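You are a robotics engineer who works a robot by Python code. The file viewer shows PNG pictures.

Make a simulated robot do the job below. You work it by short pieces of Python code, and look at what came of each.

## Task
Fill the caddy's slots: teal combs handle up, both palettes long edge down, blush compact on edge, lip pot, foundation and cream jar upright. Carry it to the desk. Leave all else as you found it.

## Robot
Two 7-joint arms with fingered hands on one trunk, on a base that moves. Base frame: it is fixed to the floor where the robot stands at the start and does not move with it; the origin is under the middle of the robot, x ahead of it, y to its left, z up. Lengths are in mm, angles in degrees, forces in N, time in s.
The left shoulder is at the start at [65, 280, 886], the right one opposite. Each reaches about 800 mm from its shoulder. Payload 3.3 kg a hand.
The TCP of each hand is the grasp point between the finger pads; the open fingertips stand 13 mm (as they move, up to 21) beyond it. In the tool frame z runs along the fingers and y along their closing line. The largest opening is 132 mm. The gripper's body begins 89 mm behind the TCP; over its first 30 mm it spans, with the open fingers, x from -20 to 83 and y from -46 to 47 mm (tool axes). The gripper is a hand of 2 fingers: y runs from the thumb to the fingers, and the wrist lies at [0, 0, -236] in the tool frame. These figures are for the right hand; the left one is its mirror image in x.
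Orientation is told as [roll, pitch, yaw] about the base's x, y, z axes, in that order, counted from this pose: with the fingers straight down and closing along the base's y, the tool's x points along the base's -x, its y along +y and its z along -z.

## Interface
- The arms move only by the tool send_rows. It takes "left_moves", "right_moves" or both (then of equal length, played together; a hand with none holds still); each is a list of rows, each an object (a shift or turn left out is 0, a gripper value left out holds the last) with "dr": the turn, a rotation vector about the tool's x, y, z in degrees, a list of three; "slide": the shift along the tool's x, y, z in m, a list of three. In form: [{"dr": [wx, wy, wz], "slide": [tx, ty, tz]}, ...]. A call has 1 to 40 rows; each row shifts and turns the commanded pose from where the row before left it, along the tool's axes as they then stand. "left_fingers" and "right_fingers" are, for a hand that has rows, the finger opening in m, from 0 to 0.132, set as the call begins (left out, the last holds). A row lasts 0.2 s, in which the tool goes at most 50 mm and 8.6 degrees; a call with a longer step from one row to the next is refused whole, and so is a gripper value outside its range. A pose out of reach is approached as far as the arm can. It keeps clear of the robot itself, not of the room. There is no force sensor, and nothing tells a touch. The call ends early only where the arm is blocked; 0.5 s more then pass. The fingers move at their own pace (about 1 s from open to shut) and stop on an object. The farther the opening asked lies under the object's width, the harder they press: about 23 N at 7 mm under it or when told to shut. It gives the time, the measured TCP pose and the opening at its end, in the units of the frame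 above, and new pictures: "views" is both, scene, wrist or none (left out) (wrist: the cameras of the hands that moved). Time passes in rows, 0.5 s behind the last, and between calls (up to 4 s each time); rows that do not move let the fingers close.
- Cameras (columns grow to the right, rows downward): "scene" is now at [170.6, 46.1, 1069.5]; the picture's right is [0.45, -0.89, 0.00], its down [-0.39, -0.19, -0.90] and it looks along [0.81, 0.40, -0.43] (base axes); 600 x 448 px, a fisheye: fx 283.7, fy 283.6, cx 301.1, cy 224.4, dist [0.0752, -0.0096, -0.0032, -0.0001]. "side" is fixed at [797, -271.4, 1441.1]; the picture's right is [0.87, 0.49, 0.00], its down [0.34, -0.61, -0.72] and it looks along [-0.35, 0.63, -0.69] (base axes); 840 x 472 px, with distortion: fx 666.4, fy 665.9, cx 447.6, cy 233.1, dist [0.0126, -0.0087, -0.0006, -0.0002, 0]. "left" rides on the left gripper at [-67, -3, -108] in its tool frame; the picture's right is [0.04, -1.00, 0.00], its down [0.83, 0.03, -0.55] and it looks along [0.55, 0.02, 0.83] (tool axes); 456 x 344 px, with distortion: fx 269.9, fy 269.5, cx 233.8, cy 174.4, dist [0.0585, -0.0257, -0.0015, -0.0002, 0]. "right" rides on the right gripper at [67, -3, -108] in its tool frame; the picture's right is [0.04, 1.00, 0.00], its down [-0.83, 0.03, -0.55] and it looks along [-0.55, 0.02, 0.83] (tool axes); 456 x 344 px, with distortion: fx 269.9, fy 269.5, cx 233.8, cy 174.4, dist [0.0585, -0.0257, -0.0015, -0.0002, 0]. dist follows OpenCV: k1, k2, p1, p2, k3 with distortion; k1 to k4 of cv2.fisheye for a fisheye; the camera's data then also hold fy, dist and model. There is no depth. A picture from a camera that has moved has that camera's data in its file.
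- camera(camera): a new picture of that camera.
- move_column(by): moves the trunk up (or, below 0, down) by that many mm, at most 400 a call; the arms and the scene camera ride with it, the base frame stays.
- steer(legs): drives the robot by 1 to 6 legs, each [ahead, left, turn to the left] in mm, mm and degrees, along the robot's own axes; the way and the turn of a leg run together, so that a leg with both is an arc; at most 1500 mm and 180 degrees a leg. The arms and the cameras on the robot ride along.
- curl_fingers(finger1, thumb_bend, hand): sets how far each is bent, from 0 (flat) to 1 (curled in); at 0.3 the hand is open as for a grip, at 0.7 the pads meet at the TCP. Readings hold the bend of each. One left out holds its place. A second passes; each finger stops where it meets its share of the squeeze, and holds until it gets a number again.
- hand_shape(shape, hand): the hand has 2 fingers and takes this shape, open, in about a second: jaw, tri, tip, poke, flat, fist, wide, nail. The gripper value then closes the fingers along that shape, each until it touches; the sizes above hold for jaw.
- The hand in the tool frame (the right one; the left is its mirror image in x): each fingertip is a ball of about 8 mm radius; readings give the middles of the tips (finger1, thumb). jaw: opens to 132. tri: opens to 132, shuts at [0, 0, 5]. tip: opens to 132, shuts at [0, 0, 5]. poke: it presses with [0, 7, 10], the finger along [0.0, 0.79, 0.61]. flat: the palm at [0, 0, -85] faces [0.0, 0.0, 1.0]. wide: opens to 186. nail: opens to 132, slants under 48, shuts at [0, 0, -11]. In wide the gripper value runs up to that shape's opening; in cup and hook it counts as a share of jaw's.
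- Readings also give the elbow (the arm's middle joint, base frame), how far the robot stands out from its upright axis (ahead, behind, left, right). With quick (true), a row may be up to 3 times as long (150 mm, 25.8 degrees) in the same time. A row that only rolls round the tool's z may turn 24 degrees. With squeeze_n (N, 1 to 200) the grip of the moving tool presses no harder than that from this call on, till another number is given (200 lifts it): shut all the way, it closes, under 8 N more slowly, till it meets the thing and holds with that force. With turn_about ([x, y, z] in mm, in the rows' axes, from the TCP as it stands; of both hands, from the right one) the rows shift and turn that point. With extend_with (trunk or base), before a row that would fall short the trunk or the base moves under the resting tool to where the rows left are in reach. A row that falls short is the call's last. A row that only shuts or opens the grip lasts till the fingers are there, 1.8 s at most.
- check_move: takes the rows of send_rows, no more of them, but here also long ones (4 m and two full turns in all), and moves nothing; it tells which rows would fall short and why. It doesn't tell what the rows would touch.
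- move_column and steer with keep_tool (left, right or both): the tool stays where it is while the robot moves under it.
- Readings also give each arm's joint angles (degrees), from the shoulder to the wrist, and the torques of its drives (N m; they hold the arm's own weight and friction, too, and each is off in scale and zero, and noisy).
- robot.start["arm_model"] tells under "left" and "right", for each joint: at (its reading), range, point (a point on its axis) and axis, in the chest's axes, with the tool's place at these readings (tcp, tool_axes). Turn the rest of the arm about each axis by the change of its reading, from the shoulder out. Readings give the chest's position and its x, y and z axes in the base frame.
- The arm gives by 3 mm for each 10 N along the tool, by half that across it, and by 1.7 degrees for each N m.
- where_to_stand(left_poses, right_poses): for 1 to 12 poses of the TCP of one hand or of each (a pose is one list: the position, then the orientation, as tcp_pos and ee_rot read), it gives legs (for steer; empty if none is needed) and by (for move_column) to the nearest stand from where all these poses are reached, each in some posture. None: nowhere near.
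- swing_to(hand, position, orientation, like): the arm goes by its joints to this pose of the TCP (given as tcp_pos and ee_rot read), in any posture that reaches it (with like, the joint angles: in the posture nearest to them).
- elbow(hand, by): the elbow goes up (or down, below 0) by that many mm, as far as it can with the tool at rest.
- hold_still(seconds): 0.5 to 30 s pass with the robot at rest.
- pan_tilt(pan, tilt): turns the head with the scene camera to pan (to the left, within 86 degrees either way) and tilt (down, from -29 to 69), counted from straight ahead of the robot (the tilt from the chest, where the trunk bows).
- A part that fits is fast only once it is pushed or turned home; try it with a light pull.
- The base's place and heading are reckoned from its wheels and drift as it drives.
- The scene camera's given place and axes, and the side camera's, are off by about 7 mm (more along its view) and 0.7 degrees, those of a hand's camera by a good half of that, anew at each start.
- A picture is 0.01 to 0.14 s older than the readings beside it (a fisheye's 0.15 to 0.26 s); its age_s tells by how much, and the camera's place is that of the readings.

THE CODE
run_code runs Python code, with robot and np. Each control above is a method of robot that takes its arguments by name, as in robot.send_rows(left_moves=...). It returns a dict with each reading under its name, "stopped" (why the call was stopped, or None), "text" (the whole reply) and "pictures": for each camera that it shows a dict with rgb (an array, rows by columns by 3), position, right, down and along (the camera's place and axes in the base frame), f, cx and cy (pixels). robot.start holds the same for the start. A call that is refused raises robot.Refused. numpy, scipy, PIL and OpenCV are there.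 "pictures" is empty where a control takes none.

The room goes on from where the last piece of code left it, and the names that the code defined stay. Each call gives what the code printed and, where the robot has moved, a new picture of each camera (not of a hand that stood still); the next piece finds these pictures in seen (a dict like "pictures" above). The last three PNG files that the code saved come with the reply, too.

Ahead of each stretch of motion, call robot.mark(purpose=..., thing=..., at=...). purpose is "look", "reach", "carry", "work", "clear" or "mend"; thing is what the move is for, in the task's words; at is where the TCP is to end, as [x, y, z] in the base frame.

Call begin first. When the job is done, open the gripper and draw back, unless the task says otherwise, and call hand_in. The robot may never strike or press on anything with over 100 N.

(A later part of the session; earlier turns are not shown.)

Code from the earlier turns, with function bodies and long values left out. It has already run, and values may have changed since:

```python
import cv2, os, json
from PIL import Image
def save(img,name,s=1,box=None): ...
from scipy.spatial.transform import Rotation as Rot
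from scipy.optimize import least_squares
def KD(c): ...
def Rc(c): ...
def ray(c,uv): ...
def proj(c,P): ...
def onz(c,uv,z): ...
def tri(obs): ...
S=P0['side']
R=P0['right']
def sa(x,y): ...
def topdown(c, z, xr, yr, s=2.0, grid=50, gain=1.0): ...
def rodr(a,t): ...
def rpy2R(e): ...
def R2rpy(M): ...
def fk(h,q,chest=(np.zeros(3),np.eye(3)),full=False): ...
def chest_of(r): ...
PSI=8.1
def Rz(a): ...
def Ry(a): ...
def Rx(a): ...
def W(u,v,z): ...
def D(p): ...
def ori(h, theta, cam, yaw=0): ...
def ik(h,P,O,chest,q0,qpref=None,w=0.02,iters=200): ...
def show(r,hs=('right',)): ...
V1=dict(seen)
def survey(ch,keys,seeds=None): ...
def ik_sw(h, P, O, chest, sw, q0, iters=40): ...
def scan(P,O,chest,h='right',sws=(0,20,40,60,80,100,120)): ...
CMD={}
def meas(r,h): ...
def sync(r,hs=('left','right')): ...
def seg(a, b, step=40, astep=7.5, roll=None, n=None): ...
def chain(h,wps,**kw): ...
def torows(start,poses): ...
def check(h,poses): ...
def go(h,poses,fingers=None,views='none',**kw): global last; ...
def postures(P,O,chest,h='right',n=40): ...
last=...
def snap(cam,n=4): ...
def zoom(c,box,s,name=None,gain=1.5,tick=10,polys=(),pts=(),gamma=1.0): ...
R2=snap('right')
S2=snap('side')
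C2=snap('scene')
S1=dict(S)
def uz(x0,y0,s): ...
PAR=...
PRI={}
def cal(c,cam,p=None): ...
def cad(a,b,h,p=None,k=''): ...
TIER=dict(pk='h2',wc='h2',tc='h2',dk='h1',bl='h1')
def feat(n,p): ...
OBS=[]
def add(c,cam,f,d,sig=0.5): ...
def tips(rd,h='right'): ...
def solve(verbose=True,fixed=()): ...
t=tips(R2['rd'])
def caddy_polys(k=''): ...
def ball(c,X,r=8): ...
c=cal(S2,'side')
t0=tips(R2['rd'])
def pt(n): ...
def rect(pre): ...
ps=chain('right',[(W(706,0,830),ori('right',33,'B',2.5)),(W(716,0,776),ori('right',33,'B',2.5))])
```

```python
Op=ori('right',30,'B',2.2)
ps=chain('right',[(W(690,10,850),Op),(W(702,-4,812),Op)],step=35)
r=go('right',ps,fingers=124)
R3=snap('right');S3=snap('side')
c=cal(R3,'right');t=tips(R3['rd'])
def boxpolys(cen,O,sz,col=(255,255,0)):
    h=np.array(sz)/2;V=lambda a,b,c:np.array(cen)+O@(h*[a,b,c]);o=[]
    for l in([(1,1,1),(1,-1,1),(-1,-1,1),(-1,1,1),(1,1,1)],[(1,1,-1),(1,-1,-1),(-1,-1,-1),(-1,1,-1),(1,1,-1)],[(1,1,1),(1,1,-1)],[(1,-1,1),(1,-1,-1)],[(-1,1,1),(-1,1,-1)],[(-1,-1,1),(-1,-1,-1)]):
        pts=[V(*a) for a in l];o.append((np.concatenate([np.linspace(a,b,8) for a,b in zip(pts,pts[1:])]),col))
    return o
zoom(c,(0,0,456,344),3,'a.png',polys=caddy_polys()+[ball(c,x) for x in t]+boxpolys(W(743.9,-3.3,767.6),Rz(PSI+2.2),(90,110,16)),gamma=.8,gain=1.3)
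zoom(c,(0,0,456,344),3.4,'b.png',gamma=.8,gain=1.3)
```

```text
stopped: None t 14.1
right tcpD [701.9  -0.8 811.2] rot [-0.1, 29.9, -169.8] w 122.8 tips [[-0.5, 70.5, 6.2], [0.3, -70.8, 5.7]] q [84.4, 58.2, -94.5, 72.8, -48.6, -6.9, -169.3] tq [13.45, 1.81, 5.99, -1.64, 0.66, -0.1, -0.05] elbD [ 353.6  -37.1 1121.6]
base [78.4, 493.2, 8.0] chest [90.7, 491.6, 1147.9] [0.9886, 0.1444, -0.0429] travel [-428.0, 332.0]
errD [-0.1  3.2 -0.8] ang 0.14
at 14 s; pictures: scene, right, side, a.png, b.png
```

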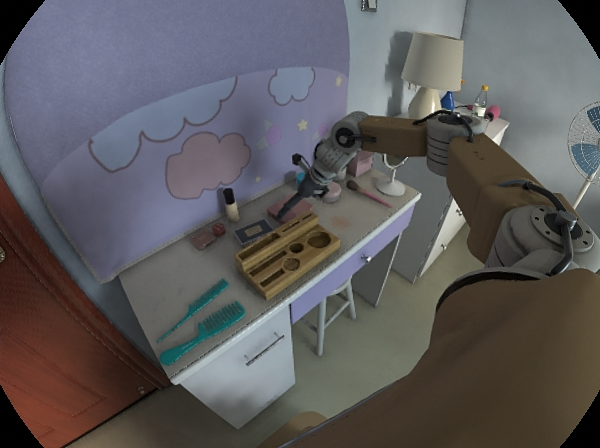

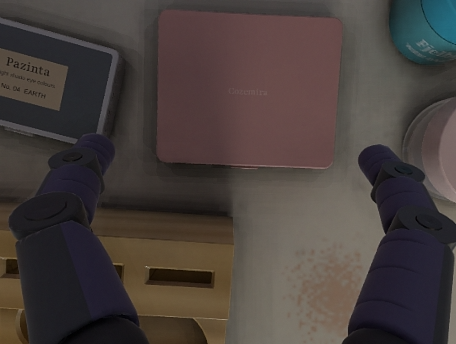

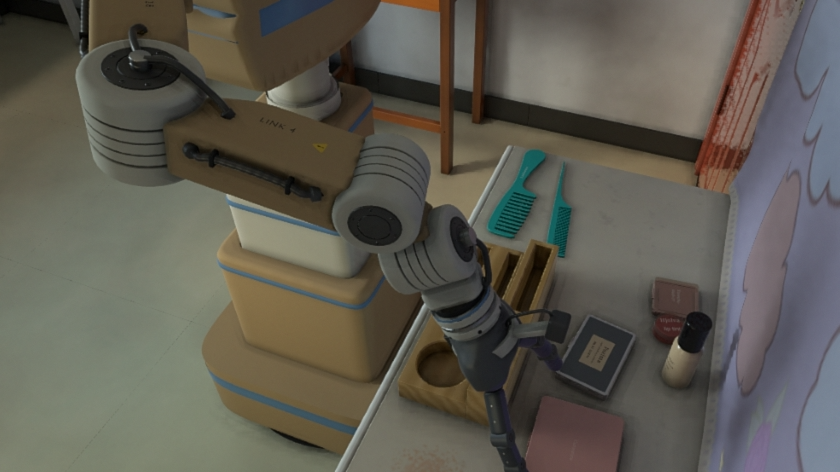

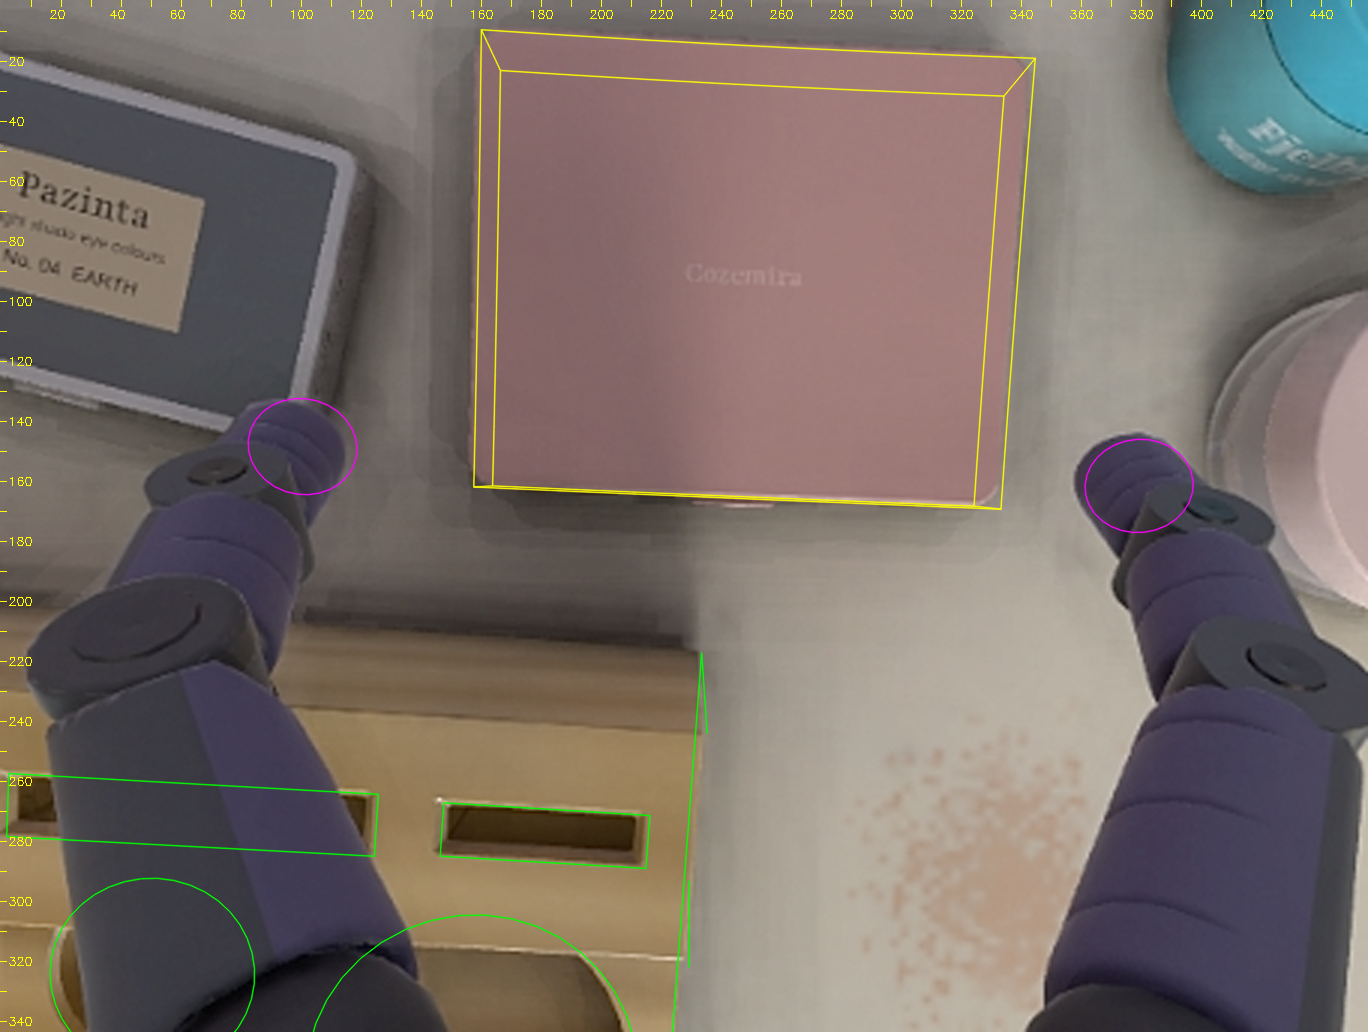

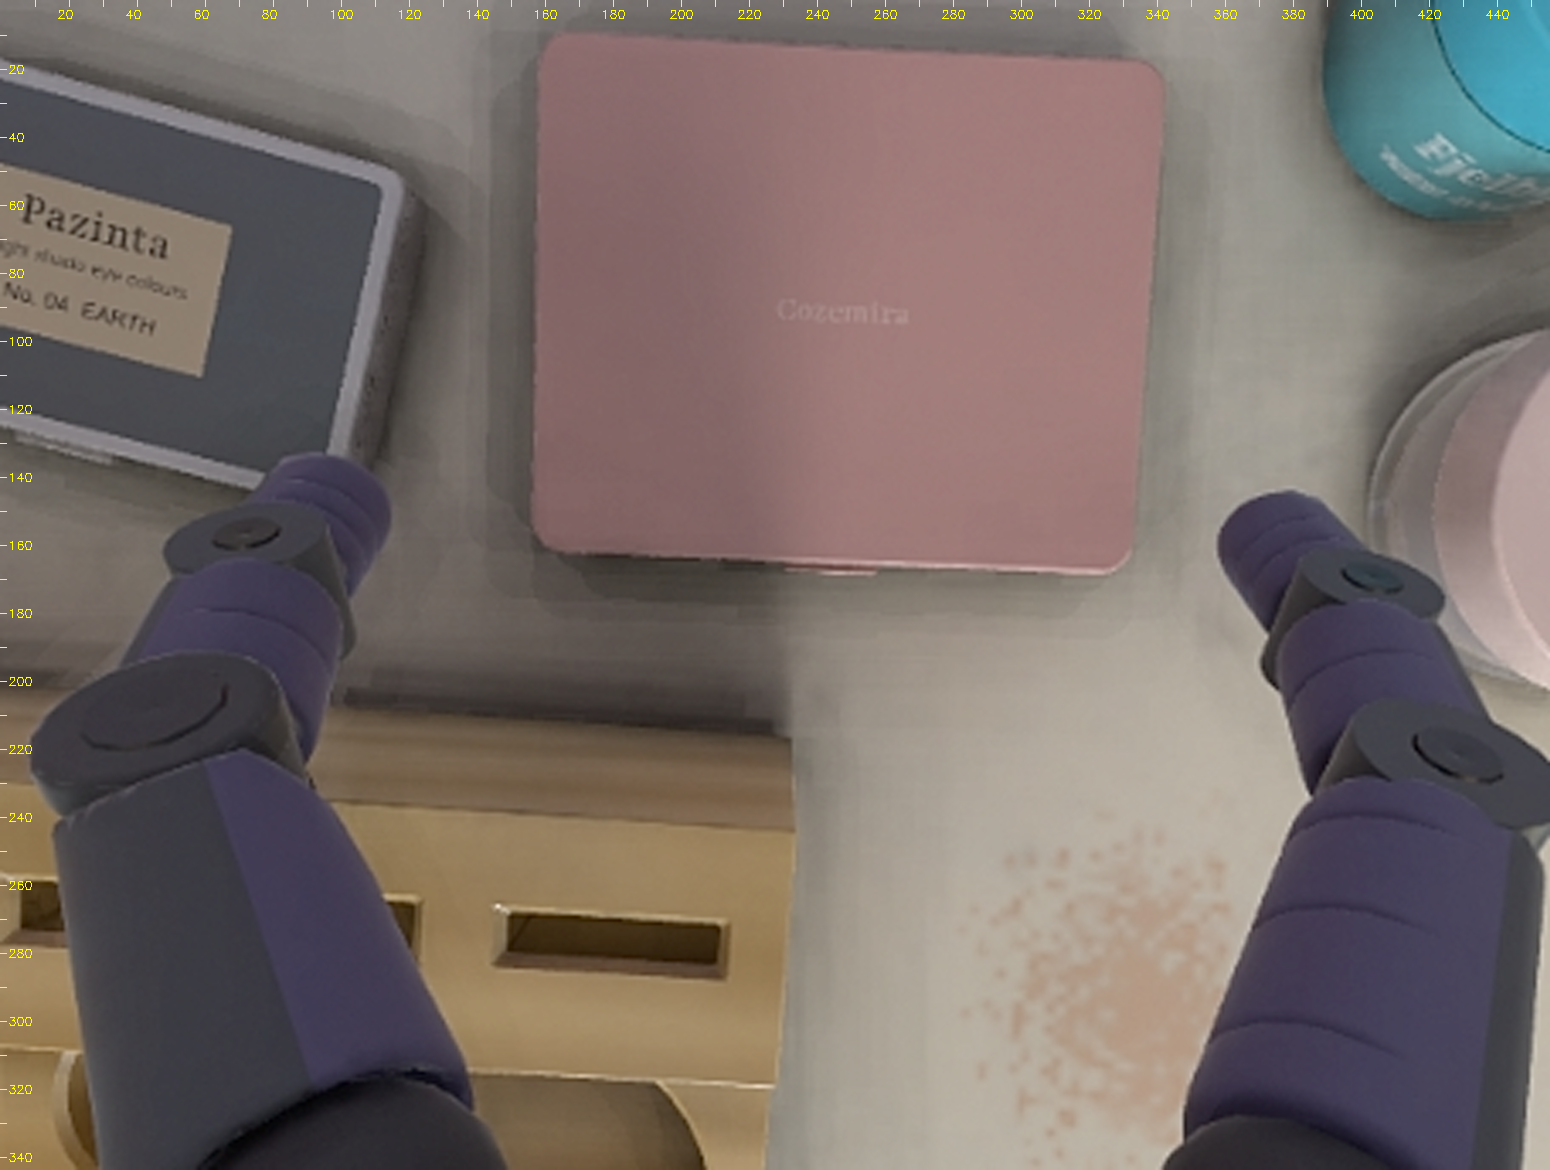

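```python
NV=[0]
def view(c):
    # per-picture pose noise for the hand camera
    if 'vid' not in c:
        NV[0]+=1;c['vid']='V%d_'%NV[0]
        for i in range(6):PAR[c['vid']+str(i)]=0.;PRI[c['vid']+str(i)]=(0,0.8 if i<3 else 0.12)
    return c
def cal(c,cam,p=None):
    p=p or PAR;M=Rc(c);d=np.array([p[cam+str(i)] for i in range(6)])
    if 'vid' in c:d=d+np.array([p[c['vid']+str(i)] for i in range(6)])
    M2=M@Rot.from_rotvec(np.radians(d[3:])).as_matrix();o=dict(c);o['position']=np.array(c['position'])+M@d[:3]
    o['right'],o['down'],o['along']=M2.T;return o
def solve(verbose=True,fixed=(),free=None,showk=None):
    ks=[k for k in PAR if k not in fixed] if free is None else list(free)
    x0=np.array([PAR[k] for k in ks],float);base=dict(PAR)
    groups={}
    for o in OBS:groups.setdefault(id(o[0]),[]).append(o)
    order=[o for g in groups.values() for o in g]
    def res(x):
        p=dict(base);p.update(zip(ks,x));o=[]
        for g in groups.values():
            cc=cal(g[0][0],g[0][1],p)
            X=np.array([feat(a[2],p) if isinstance(a[2],str) else a[2] for a in g])
            o.append(((proj(cc,X)-np.array([a[3] for a in g]))/np.array([a[4] for a in g])[:,None]).ravel())
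        o.append([(p[k]-m)/s for k,(m,s) in PRI.items()]);o.append((x-x0)/300)
        return np.concatenate(o)
    r=least_squares(res,x0,loss='soft_l1',f_scale=2,max_nfev=12);PAR.update(zip(ks,r.x))
    sd=np.sqrt(np.diag(np.linalg.inv(r.jac.T@r.jac)));e=r.fun[:2*len(OBS)].reshape(-1,2)
    print('rms',np.sqrt((e**2).mean()).round(2))
    for (c,cam,n,uv,sig),ee in zip(order,e):
        if np.abs(ee).max()>2.5:print('  big',cam,c.get('vid'),n,ee*sig)
    if verbose:print('; '.join(f'{k} {v:.1f}±{s:.1f}' for k,v,s in zip(ks,r.x,sd) if not k.endswith(('_u','_v')) and not k.startswith(('left','scene')) and not(k[0]=='V' and k[-1] in '345')))
view(R2);view(R3)
add(R3,'right',uz(0,0,3.4),{'tc.bl':(493,902),'tc.br':(731,920),'tc.fr':(727,981),'tc.fl':(492,966),'wc.br':(423,897),'wc.fr':(419,962),'c.br2':(797,832),'c.sr2':(779,1087),'c.br0':(792,739),
'p.Lbr.zd':(232,226),'p.Lfr.zd':(201,377),'p.Ibr.zd':(385,181),'p.Pbl.zp':(539,31),'p.Pbr.zp':(1168,61),'p.Pfr.zp':(1132,572),'p.Pfl.zp':(533,550)},0.6)
import time;T0=time.time();solve();rect('P');rect('I');print(time.time()-T0)
c=cal(R3,'right')
print('jar edge',D(onz(c,uz(0,0,3.4)(1370,510),PAR['z0']+5)))
print(last['right_tcp_pos'],CMD['right'][0])
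```

```text
rms 0.63
cu 543.7±1.1; cv -1.5±0.9; cyaw 0.4±0.3; z0 760.1±1.8; h1 30.4±0.9; h2 57.9±0.9; LEN 241.4±1.5; DEP 118.0±0.9; STEP 80.9±0.8; pk_a 100.9±0.8; pk_b 177.1±1.1; pk_w 24.1±0.5; pk_l 114.8±1.2; dk_a 64.0±0.7; dk_b 182.4±1.2; dk_w 17.6±0.5; dk_l 106.1±1.1; bl_a 23.4±0.6; bl_b 202.5±1.3; bl_w 18.4±0.5; bl_l 64.0±1.1; wc_a 100.5±0.8; wc_b 79.1±0.5; wc_w 9.7±0.3; wc_l 55.8±0.4; tc_a 100.4±0.8; tc_b 24.8±0.3; tc_w 8.8±0.3; tc_l 32.9±0.3; lip_a 25.5±0.7; lip_b 144.7±0.9; fo_a 56.1±0.7; fo_b 101.1±0.7; jar_a 39.2±0.7; jar_b 39.4±0.5; side0 0.2±3.3; side1 4.8±3.1; side2 23.5±4.2; side3 -0.3±0.2; side4 -0.3±0.3; side5 -0.3±0.2; right0 -3.1±0.9; right1 3.2±0.9; right2 -6.2±1.0; right3 0.0±0.2; right4 -0.1±0.2; right5 -0.5±0.2; zd 769.6±1.6; zp 776.0±1.6; V1_0 -0.4±0.7; V1_1 -0.1±0.7; V1_2 -0.2±0.7; V2_0 0.2±0.7; V2_1 0.3±0.7; V2_2 -0.1±0.7
P centre [743.8  -3.1] len 109.8 dep 89.9 yaw 2.5 2.4
I centre [740.5 132.6] len 93.2 dep 56.2 yaw -9.7 -9.9
8.034449100494385
jar edge [ 716.9 -108.5  765.1]
[695.0, 98.1, 811.2] [695.6  95.  812. ]
at 14 s; pictures: none, as the robot has not moved
```

```python
Op=ori('right',30,'B',2.4)
r=go('right',chain('right',[(W(708,-6.5,788),Op),(W(710,-6.5,777),Op)],step=25))
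R4=snap('right');S4=snap('side');t=tips(R4['rd']);print([D(x) for x in t])
c=cal(R4,'right')
zoom(c,(0,0,456,344),3,'a.png',polys=[ball(c,x) for x in t]+boxpolys(W(743.8,-3.1,768),Rz(PSI+2.4),(90,110,16)),gamma=.8,gain=1.3)
```

```text
stopped: None t 15.0
right tcpD [709.8  -3.9 776.1] rot [-0.2, 29.9, -169.7] w 122.8 tips [[-0.5, 70.5, 6.2], [0.3, -70.8, 5.7]] q [79.9, 54.9, -95.6, 66.2, -43.0, -5.0, -171.8] tq [13.17, 3.44, 5.7, -1.09, 0.8, -0.21, -0.01] elbD [ 361.4  -28.  1103.2]
base [78.4, 493.2, 8.0] chest [90.8, 491.7, 1147.9] [0.9886, 0.1443, -0.043] travel [-428.0, 332.0]
errD [-0.2  2.6 -0.9] ang 0.22
[array([715.3, -74.2, 770.3]), array([710.1,  67. , 771.5])]
at 15 s; pictures: scene, right, side, a.png
```

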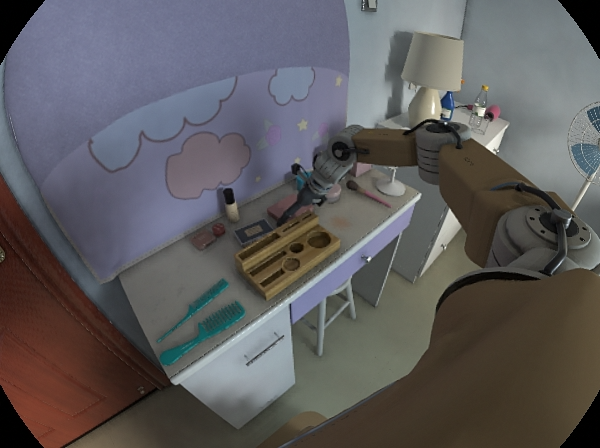

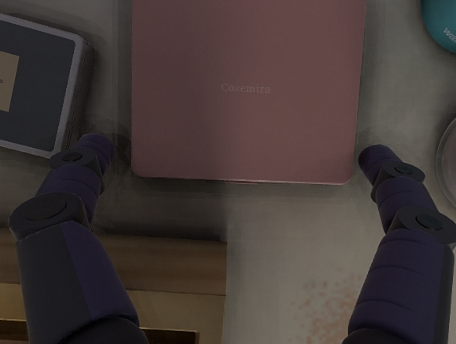

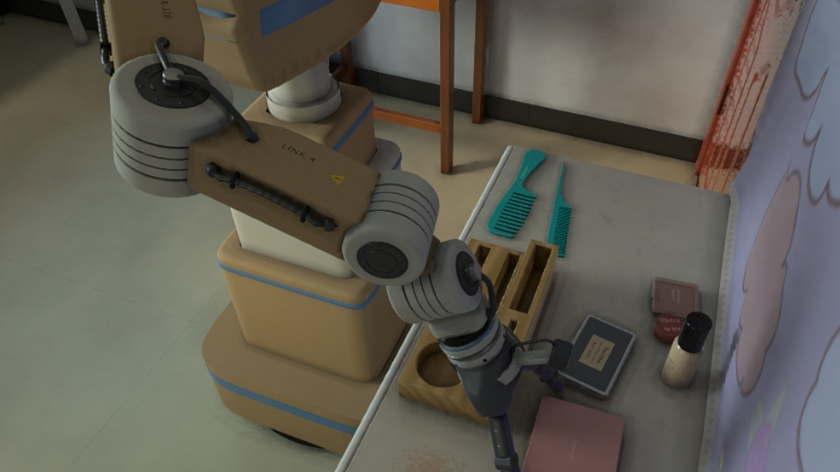

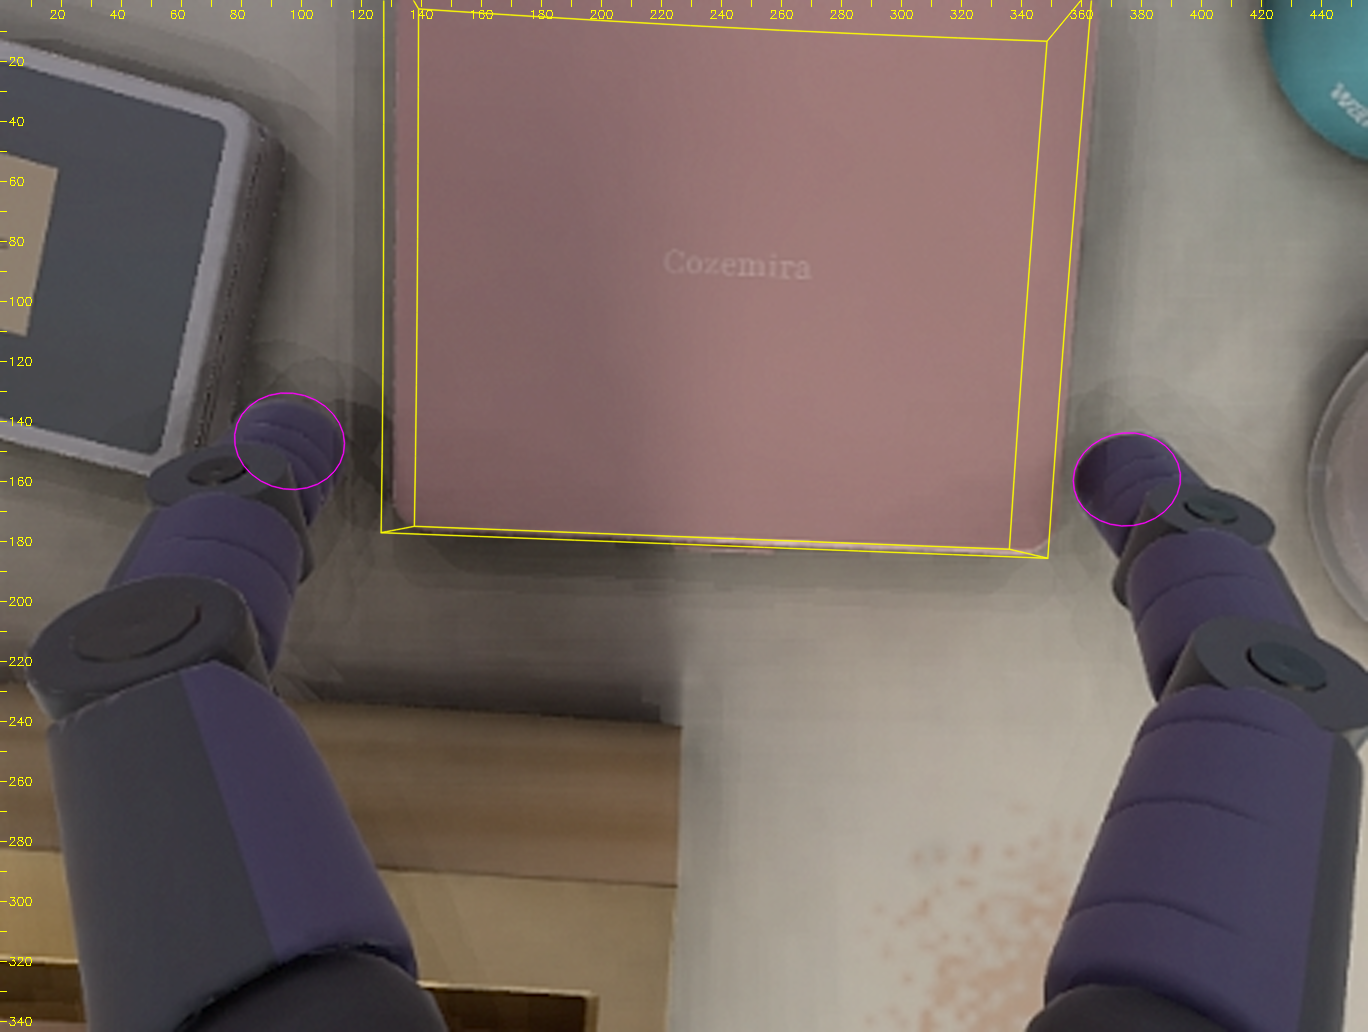

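```python
def hold(h,n=1): return [CMD[h]]*n
r=go('right',chain('right',[(W(710.5,-8.5,777),Op)])+hold('right',3),fingers=95)
R5=snap('right');t=tips(R5['rd']);print([D(x) for x in t])
robot.mark(purpose='carry',thing='pink palette',at=W(643,176,843).round().tolist())
r=go('right',chain('right',[(W(710.5,-6,815),Op)],step=14))
R6=snap('right');S6=snap('side')
a=zoom(R5,(0,0,456,260),3,gamma=.8,gain=1.3);b=zoom(R6,(0,0,456,260),3,gamma=.8,gain=1.3);Image.fromarray(np.vstack([a,b])).save('a.png')
zoom(S6,(440,300,680,472),5,'b.png',gamma=.8,gain=1.3)
```

```text
stopped: None t 16.2
right tcpD [709.8  -6.9 777.3] rot [-0.2, 29.9, -169.8] w 108.0 tips [[0.1, 60.2, 6.7], [0.0, -61.0, 4.5]] q [80.0, 55.0, -95.6, 65.9, -43.0, -4.7, -171.9] tq [13.32, 2.71, 5.78, -1.8, 0.78, -0.17, -0.07] elbD [ 361.4  -28.  1103.2]
base [78.4, 493.2, 8.0] chest [90.9, 491.6, 1147.9] [0.9886, 0.1444, -0.0431] travel [-428.0, 332.0]
errD [-0.2 -0.4  0.3] ang 0.28
[array([715.5, -66.9, 771.4]), array([709.7,  54.2, 773.6])]
stopped: None t 17.3
right tcpD [711.   -5.3 815.3] rot [-0.1, 29.9, -169.8] w 81.6 tips [[-0.4, 45.7, 6.1], [-0.2, -50.6, 5.7]] q [85.0, 56.6, -94.5, 69.2, -49.0, -5.4, -170.7] tq [13.63, 1.74, 5.85, -1.69, 0.65, -0.07, -0.09] elbD [ 360.6  -34.5 1121.2]
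base [78.4, 493.2, 8.0] chest [90.8, 491.6, 1147.9] [0.9886, 0.1444, -0.043] travel [-428.0, 332.0]
errD [0.5 0.7 0.3] ang 0.28
at 18 s; pictures: scene, right, side, a.png, b.png
```

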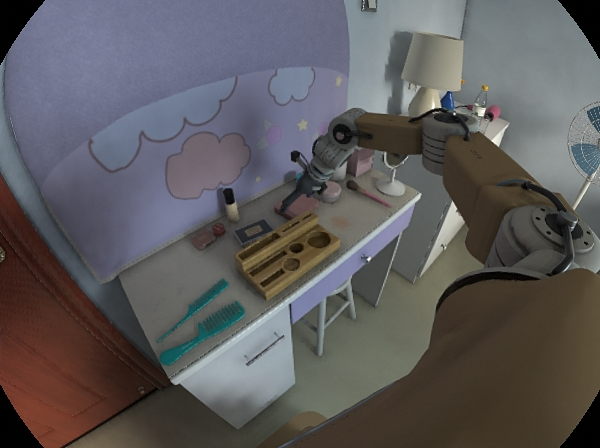

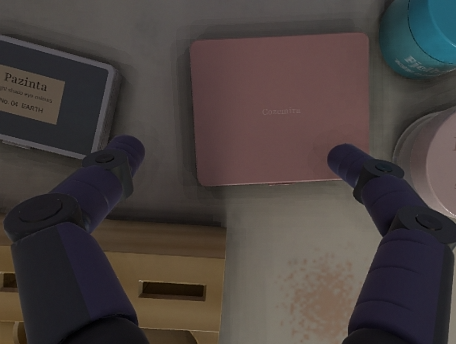

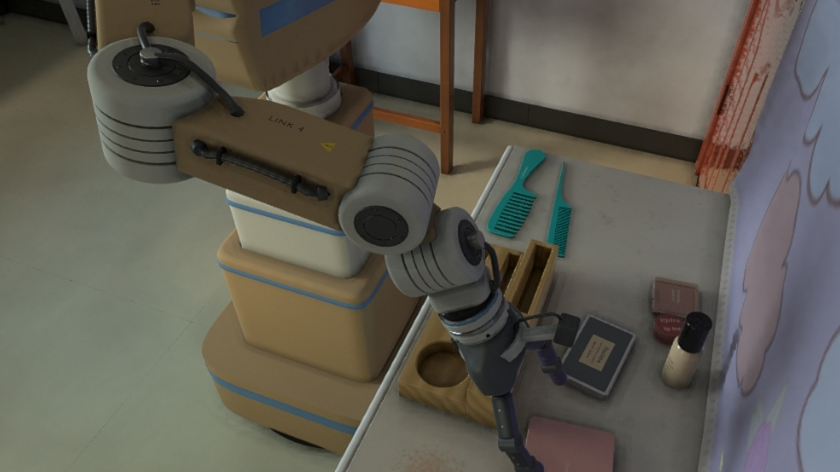

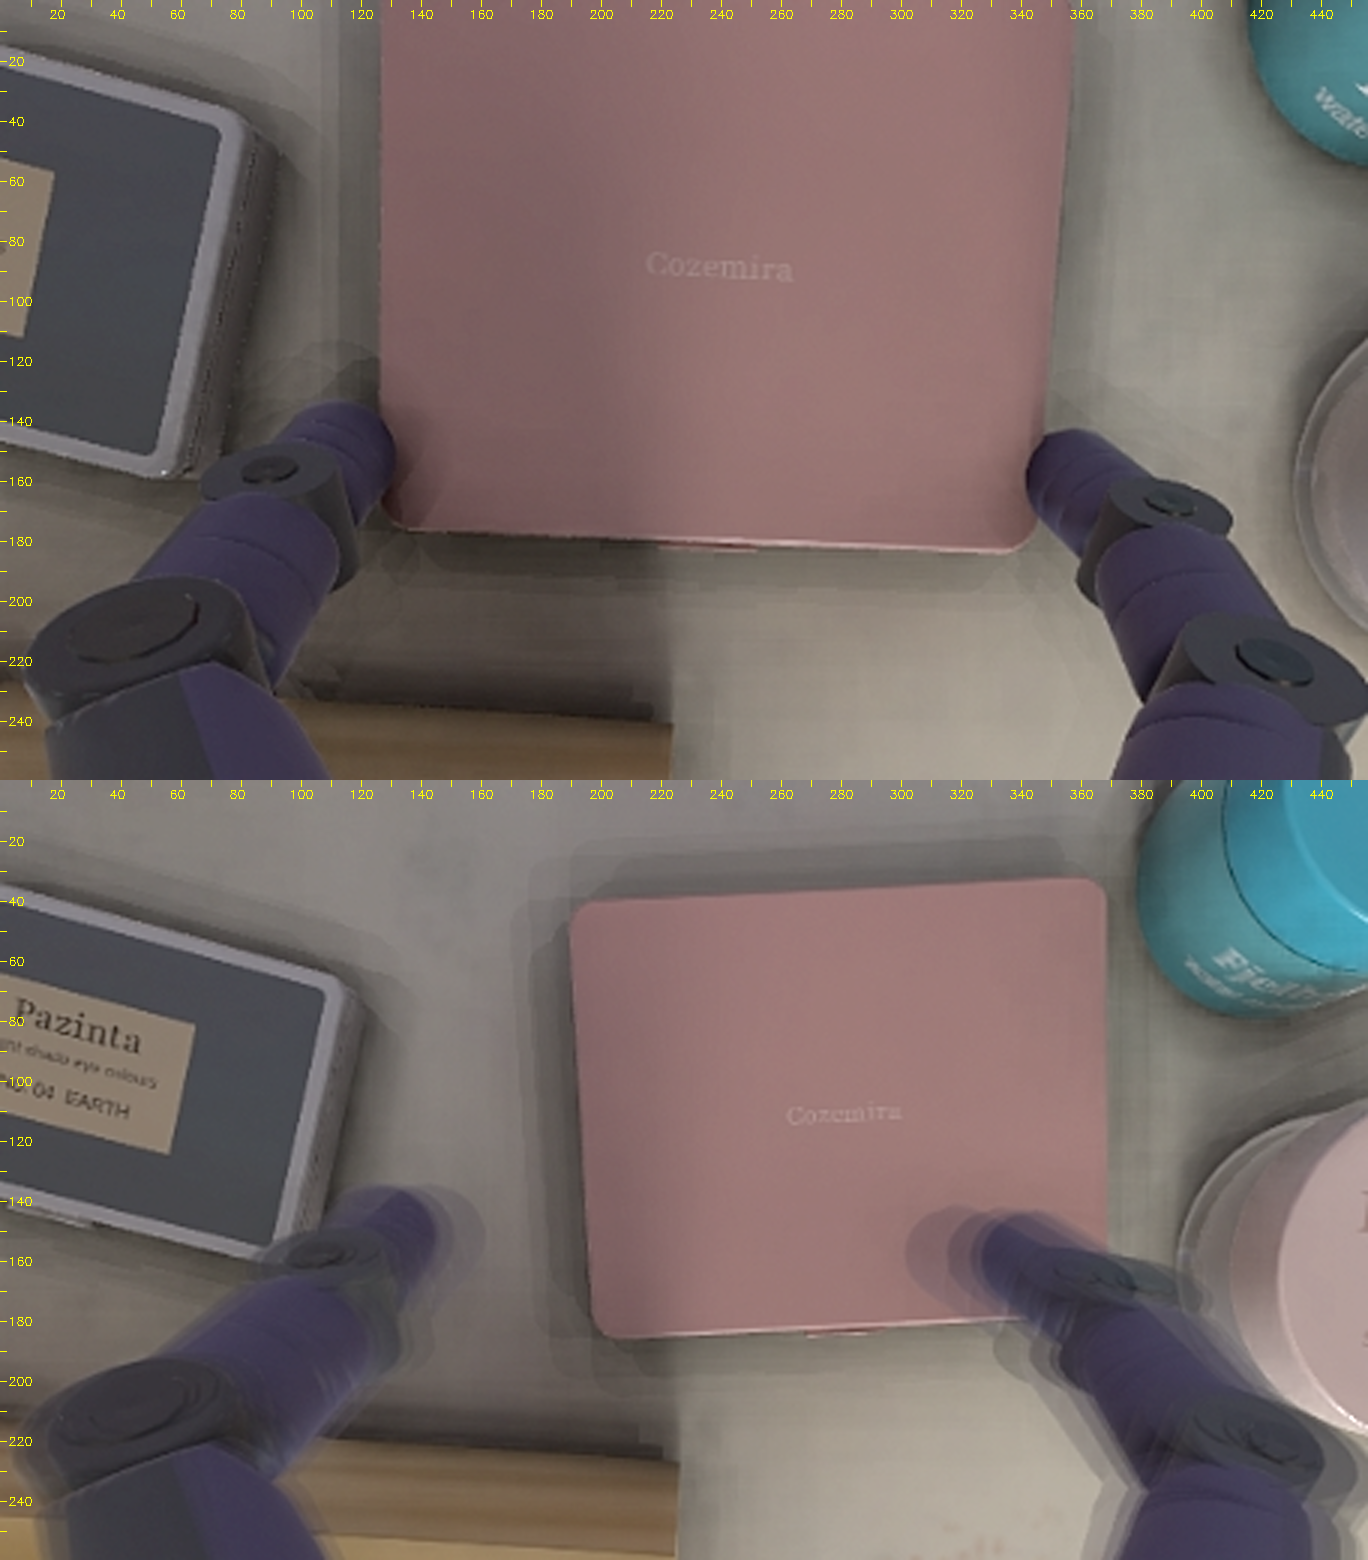

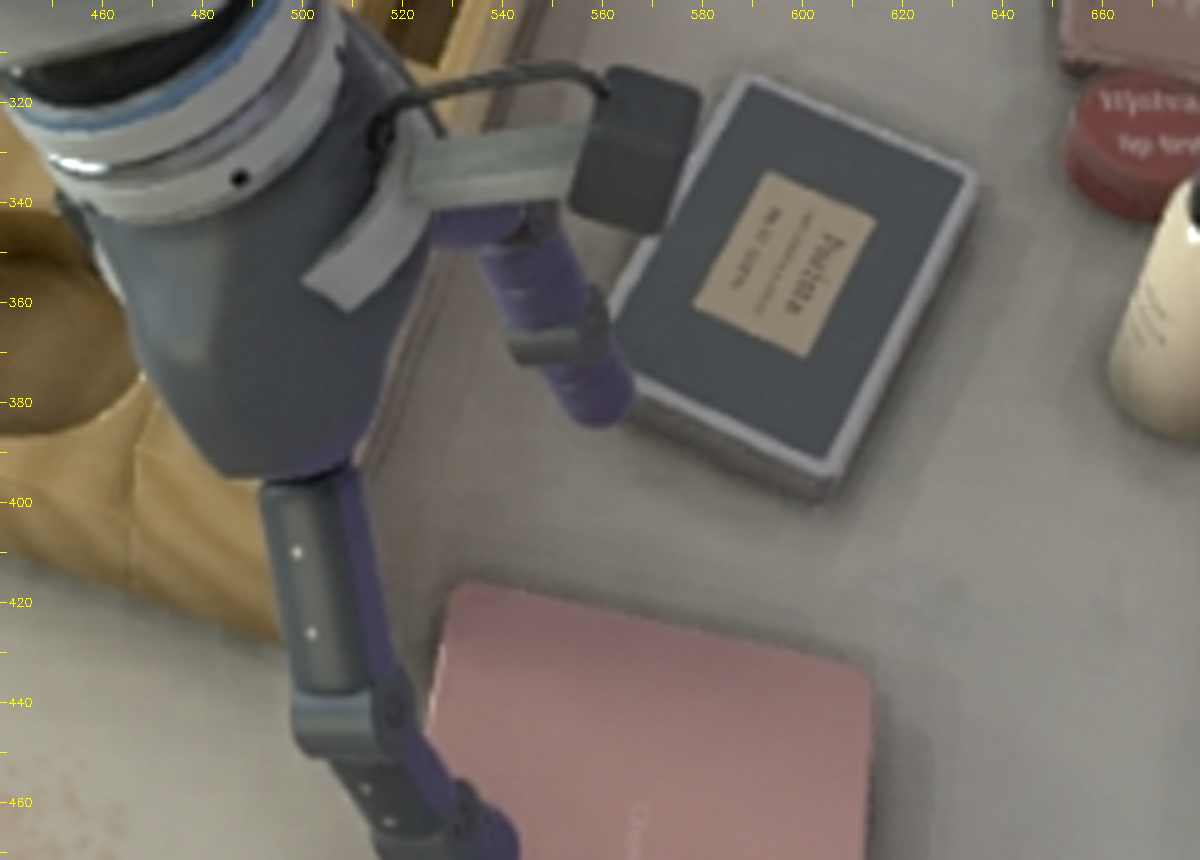

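```python
r=robot.camera(camera='right');print({k:v for k,v in r.items() if k not in('pictures',)})
R7=snap('right');S7=snap('side')
zoom(R7,(0,0,456,344),3.4,'a.png',gamma=.8,gain=1.3)
# table height from the powder stain, by plane sweep between views
def gray(c): 
    im=c['rgb'].astype(np.float32);return (im[...,0]-im[...,2])/(im.sum(2)+1)*300
def warpD(c,z,ur,vr,s=2,f=gray):
    U,V=np.meshgrid(np.arange(ur[1],ur[0],-1/s),np.arange(vr[1],vr[0],-1/s),indexing='ij')
    X=np.c_[U.ravel(),V.ravel(),np.full(U.size,z)]@Rz(PSI).T
    uv=proj(c,X).reshape(*U.shape,2).astype(np.float32)
    return cv2.remap(f(c),uv[...,0],uv[...,1],cv2.INTER_CUBIC)
def tdD(c,z,ur,vr,s=4,name=None,gain=1.3,gamma=.8,grid=10,polys=()):
    im=warpD(c,z,ur,vr,s,lambda c:c['rgb'].astype(np.float32));im=np.clip(255*(np.clip(im,0,255)/255)**gamma*gain,0,255).astype(np.uint8)
    ov=im.copy()
    for u in range(int(np.ceil(ur[0]/grid))*grid,int(ur[1]),grid):
        y=int(round((ur[1]-u)*s));cv2.line(ov,(0,y),(im.shape[1],y),(255,255,0),1)
        for I in(im,ov):cv2.putText(I,str(u),(2,y-2),0,0.4,(255,255,0),1)
    for v in range(int(np.ceil(vr[0]/grid))*grid,int(vr[1]),grid):
        x=int(round((vr[1]-v)*s));cv2.line(ov,(x,0),(x,im.shape[0]),(255,255,0),1)
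        for I in(im,ov):cv2.putText(I,str(v),(x+2,12),0,0.4,(255,255,0),1)
    im=cv2.addWeighted(im,.8,ov,.2,0)
    if name:Image.fromarray(im).save(name)
    return im
ims=[tdD(cal(c,n),758,(570,660),(-110,-20),5) for c,n in((R2,'right'),(R3,'right'),(R4,'right'),(R7,'right'),(S1,'side'),(C2,'scene'))]
Image.fromarray(np.vstack([np.hstack(ims[:3]),np.hstack(ims[3:])])).save('b.png')
```

```text
{'stopped': None, 'text': 'taken', 'taken': ''}
at 18 s; pictures: a.png, b.png
```

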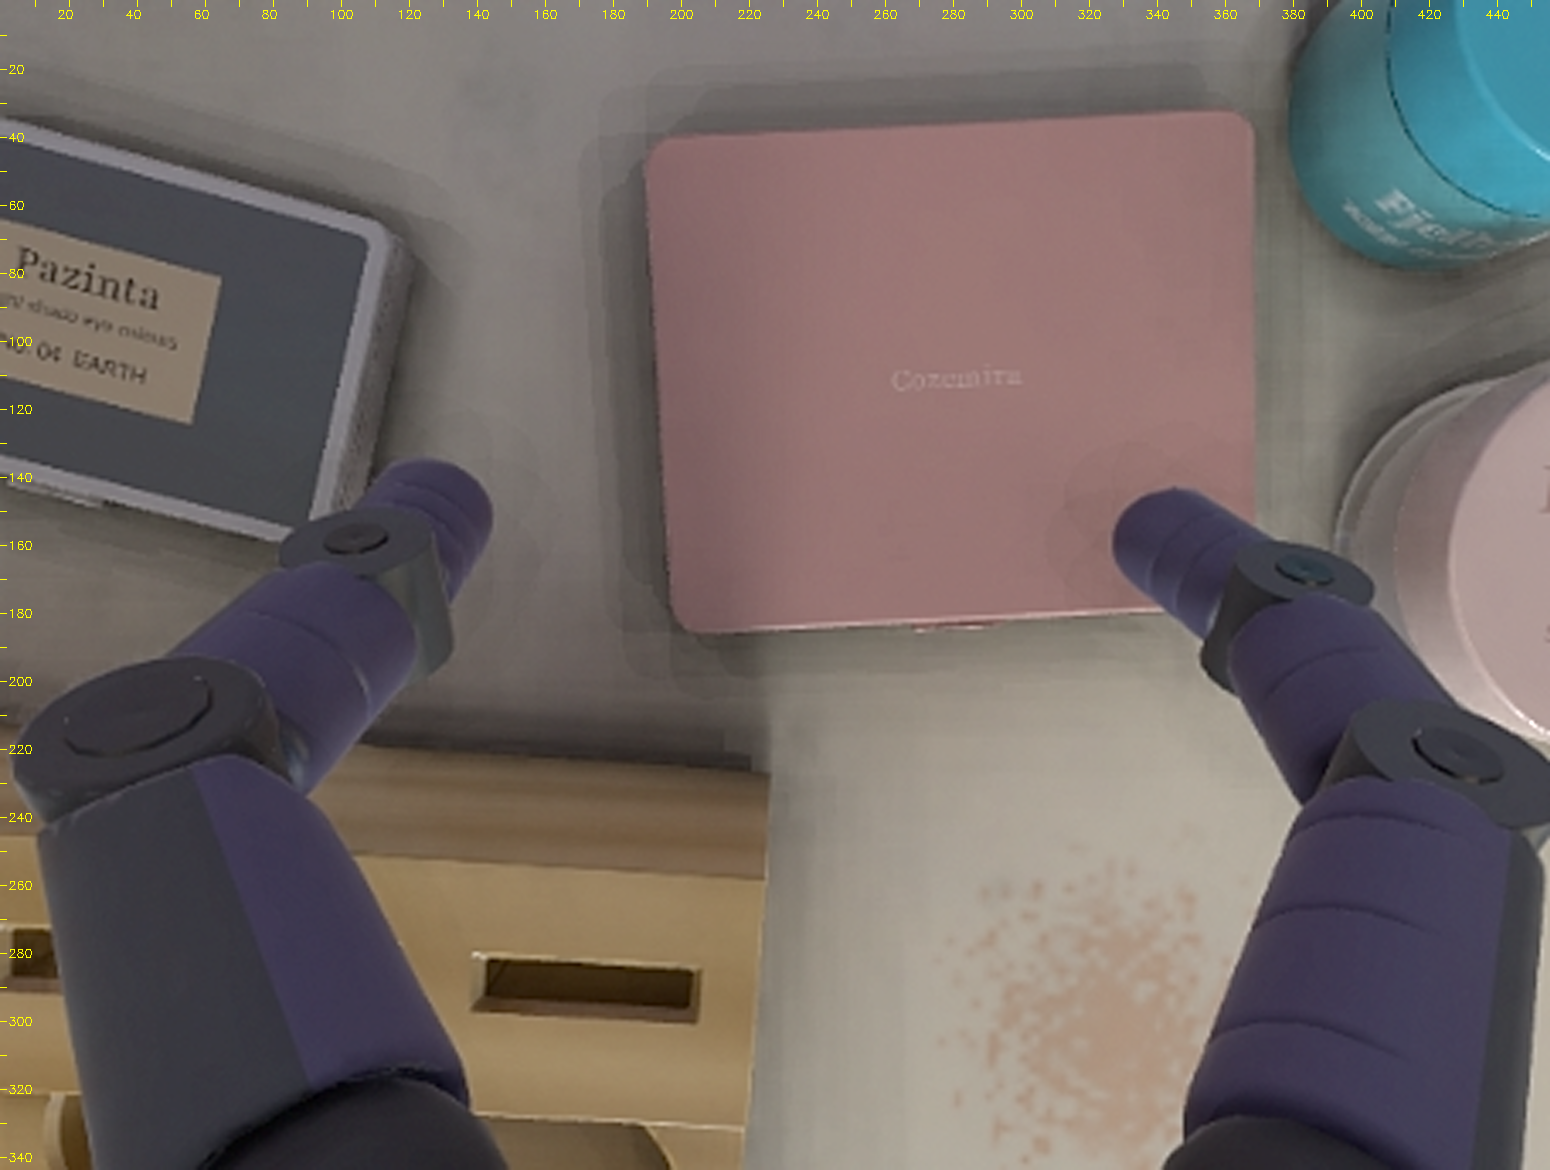

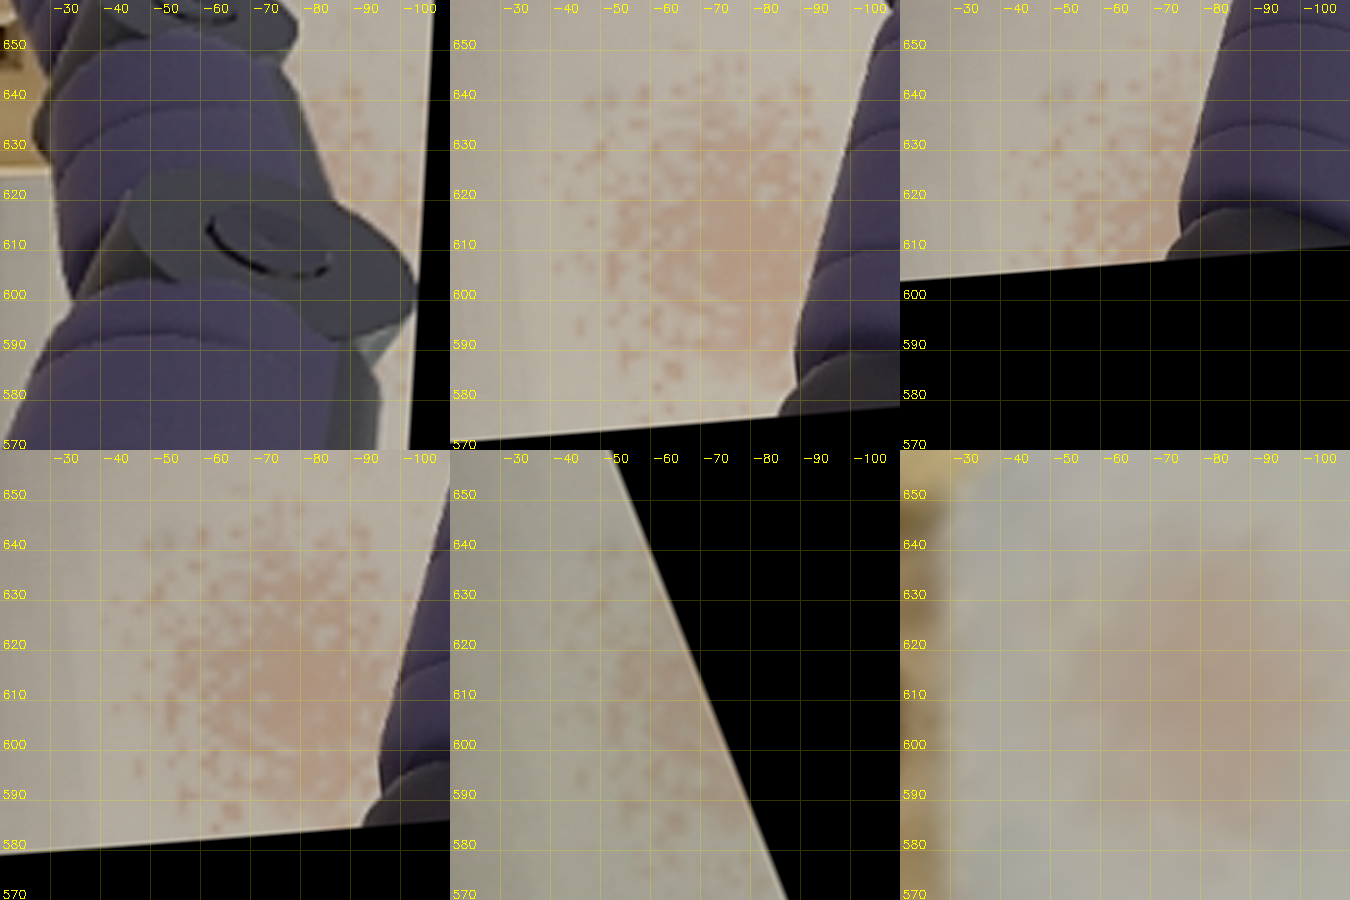

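```python
ZT=758
view(R7);f=uz(0,0,3.4)
add(R7,'right',f,{'tc.bl':(471,951),'tc.br':(703,965),'tc.fr':(699,1024),'tc.fl':(470,1012),'c.br2':(766,879),'c.sr2':(746,1127),'p.Lbr.zd':(221,276),'p.Lfr.zd':(191,425),'p.Ibr.zd':(371,235),'p.Ifr.zd':(309,525)},0.6)
solve(free=[R7['vid']+str(i) for i in range(6)]+['Ifr_u','Ifr_v'])
c=cal(R7,'right')
q=D(onz(c,[f(644,141),f(1254,108),f(672,635),f(1150,610)],776));print(q)
e=q[0]-q[1];print('yaw',np.degrees(np.arctan2(-e[0],e[1])),'cen',(q[1]+q[2])/2)
def circ(P):
    P=np.array(P)[:,:2];A=np.c_[2*P,np.ones(len(P))];s=np.linalg.lstsq(A,(P**2).sum(1),rcond=None)[0];return s[:2],np.sqrt(s[2]+s[:2]@s[:2])
print('teal base',circ(D(onz(c,[f(1291,120),f(1303,185),f(1335,232),f(1380,261),f(1430,268),f(1490,256)],760))))
print('powder base',circ(D(onz(c,[f(1335,545),f(1350,478),f(1385,425),f(1440,390),f(1480,380)],759))))
C7=snap('scene')
zoom(C7,(260,130,420,240),8,'a.png',gamma=.8,gain=1.2)
a=tdD(cal(R,'right'),758,(640,860),(-260,0),4)
b=tdD(c,758,(640,860),(-200,0),4)
Image.fromarray(np.hstack([a,b])).save('b.png')
zoom(R,(140,290,240,344),10,'c.png',gamma=.8,gain=1.3)
```

```text
rms 0.64
V3_0 -1.5±0.3; V3_1 0.9±0.4; V3_2 -0.9±0.3
[[779.7  31.4 776. ]
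 [794.4 -77.2 776. ]
 [691.   20.2 776. ]
 [703.  -69.2 776. ]]
yaw 7.7145935921445075 cen [742.7 -28.5 776. ]
teal base (array([ 803. , -120.7]), np.float64(28.82138550338701))
powder base (array([ 723.3, -142.9]), np.float64(31.08895559072732))
at 18 s; pictures: a.png, b.png, c.png
```

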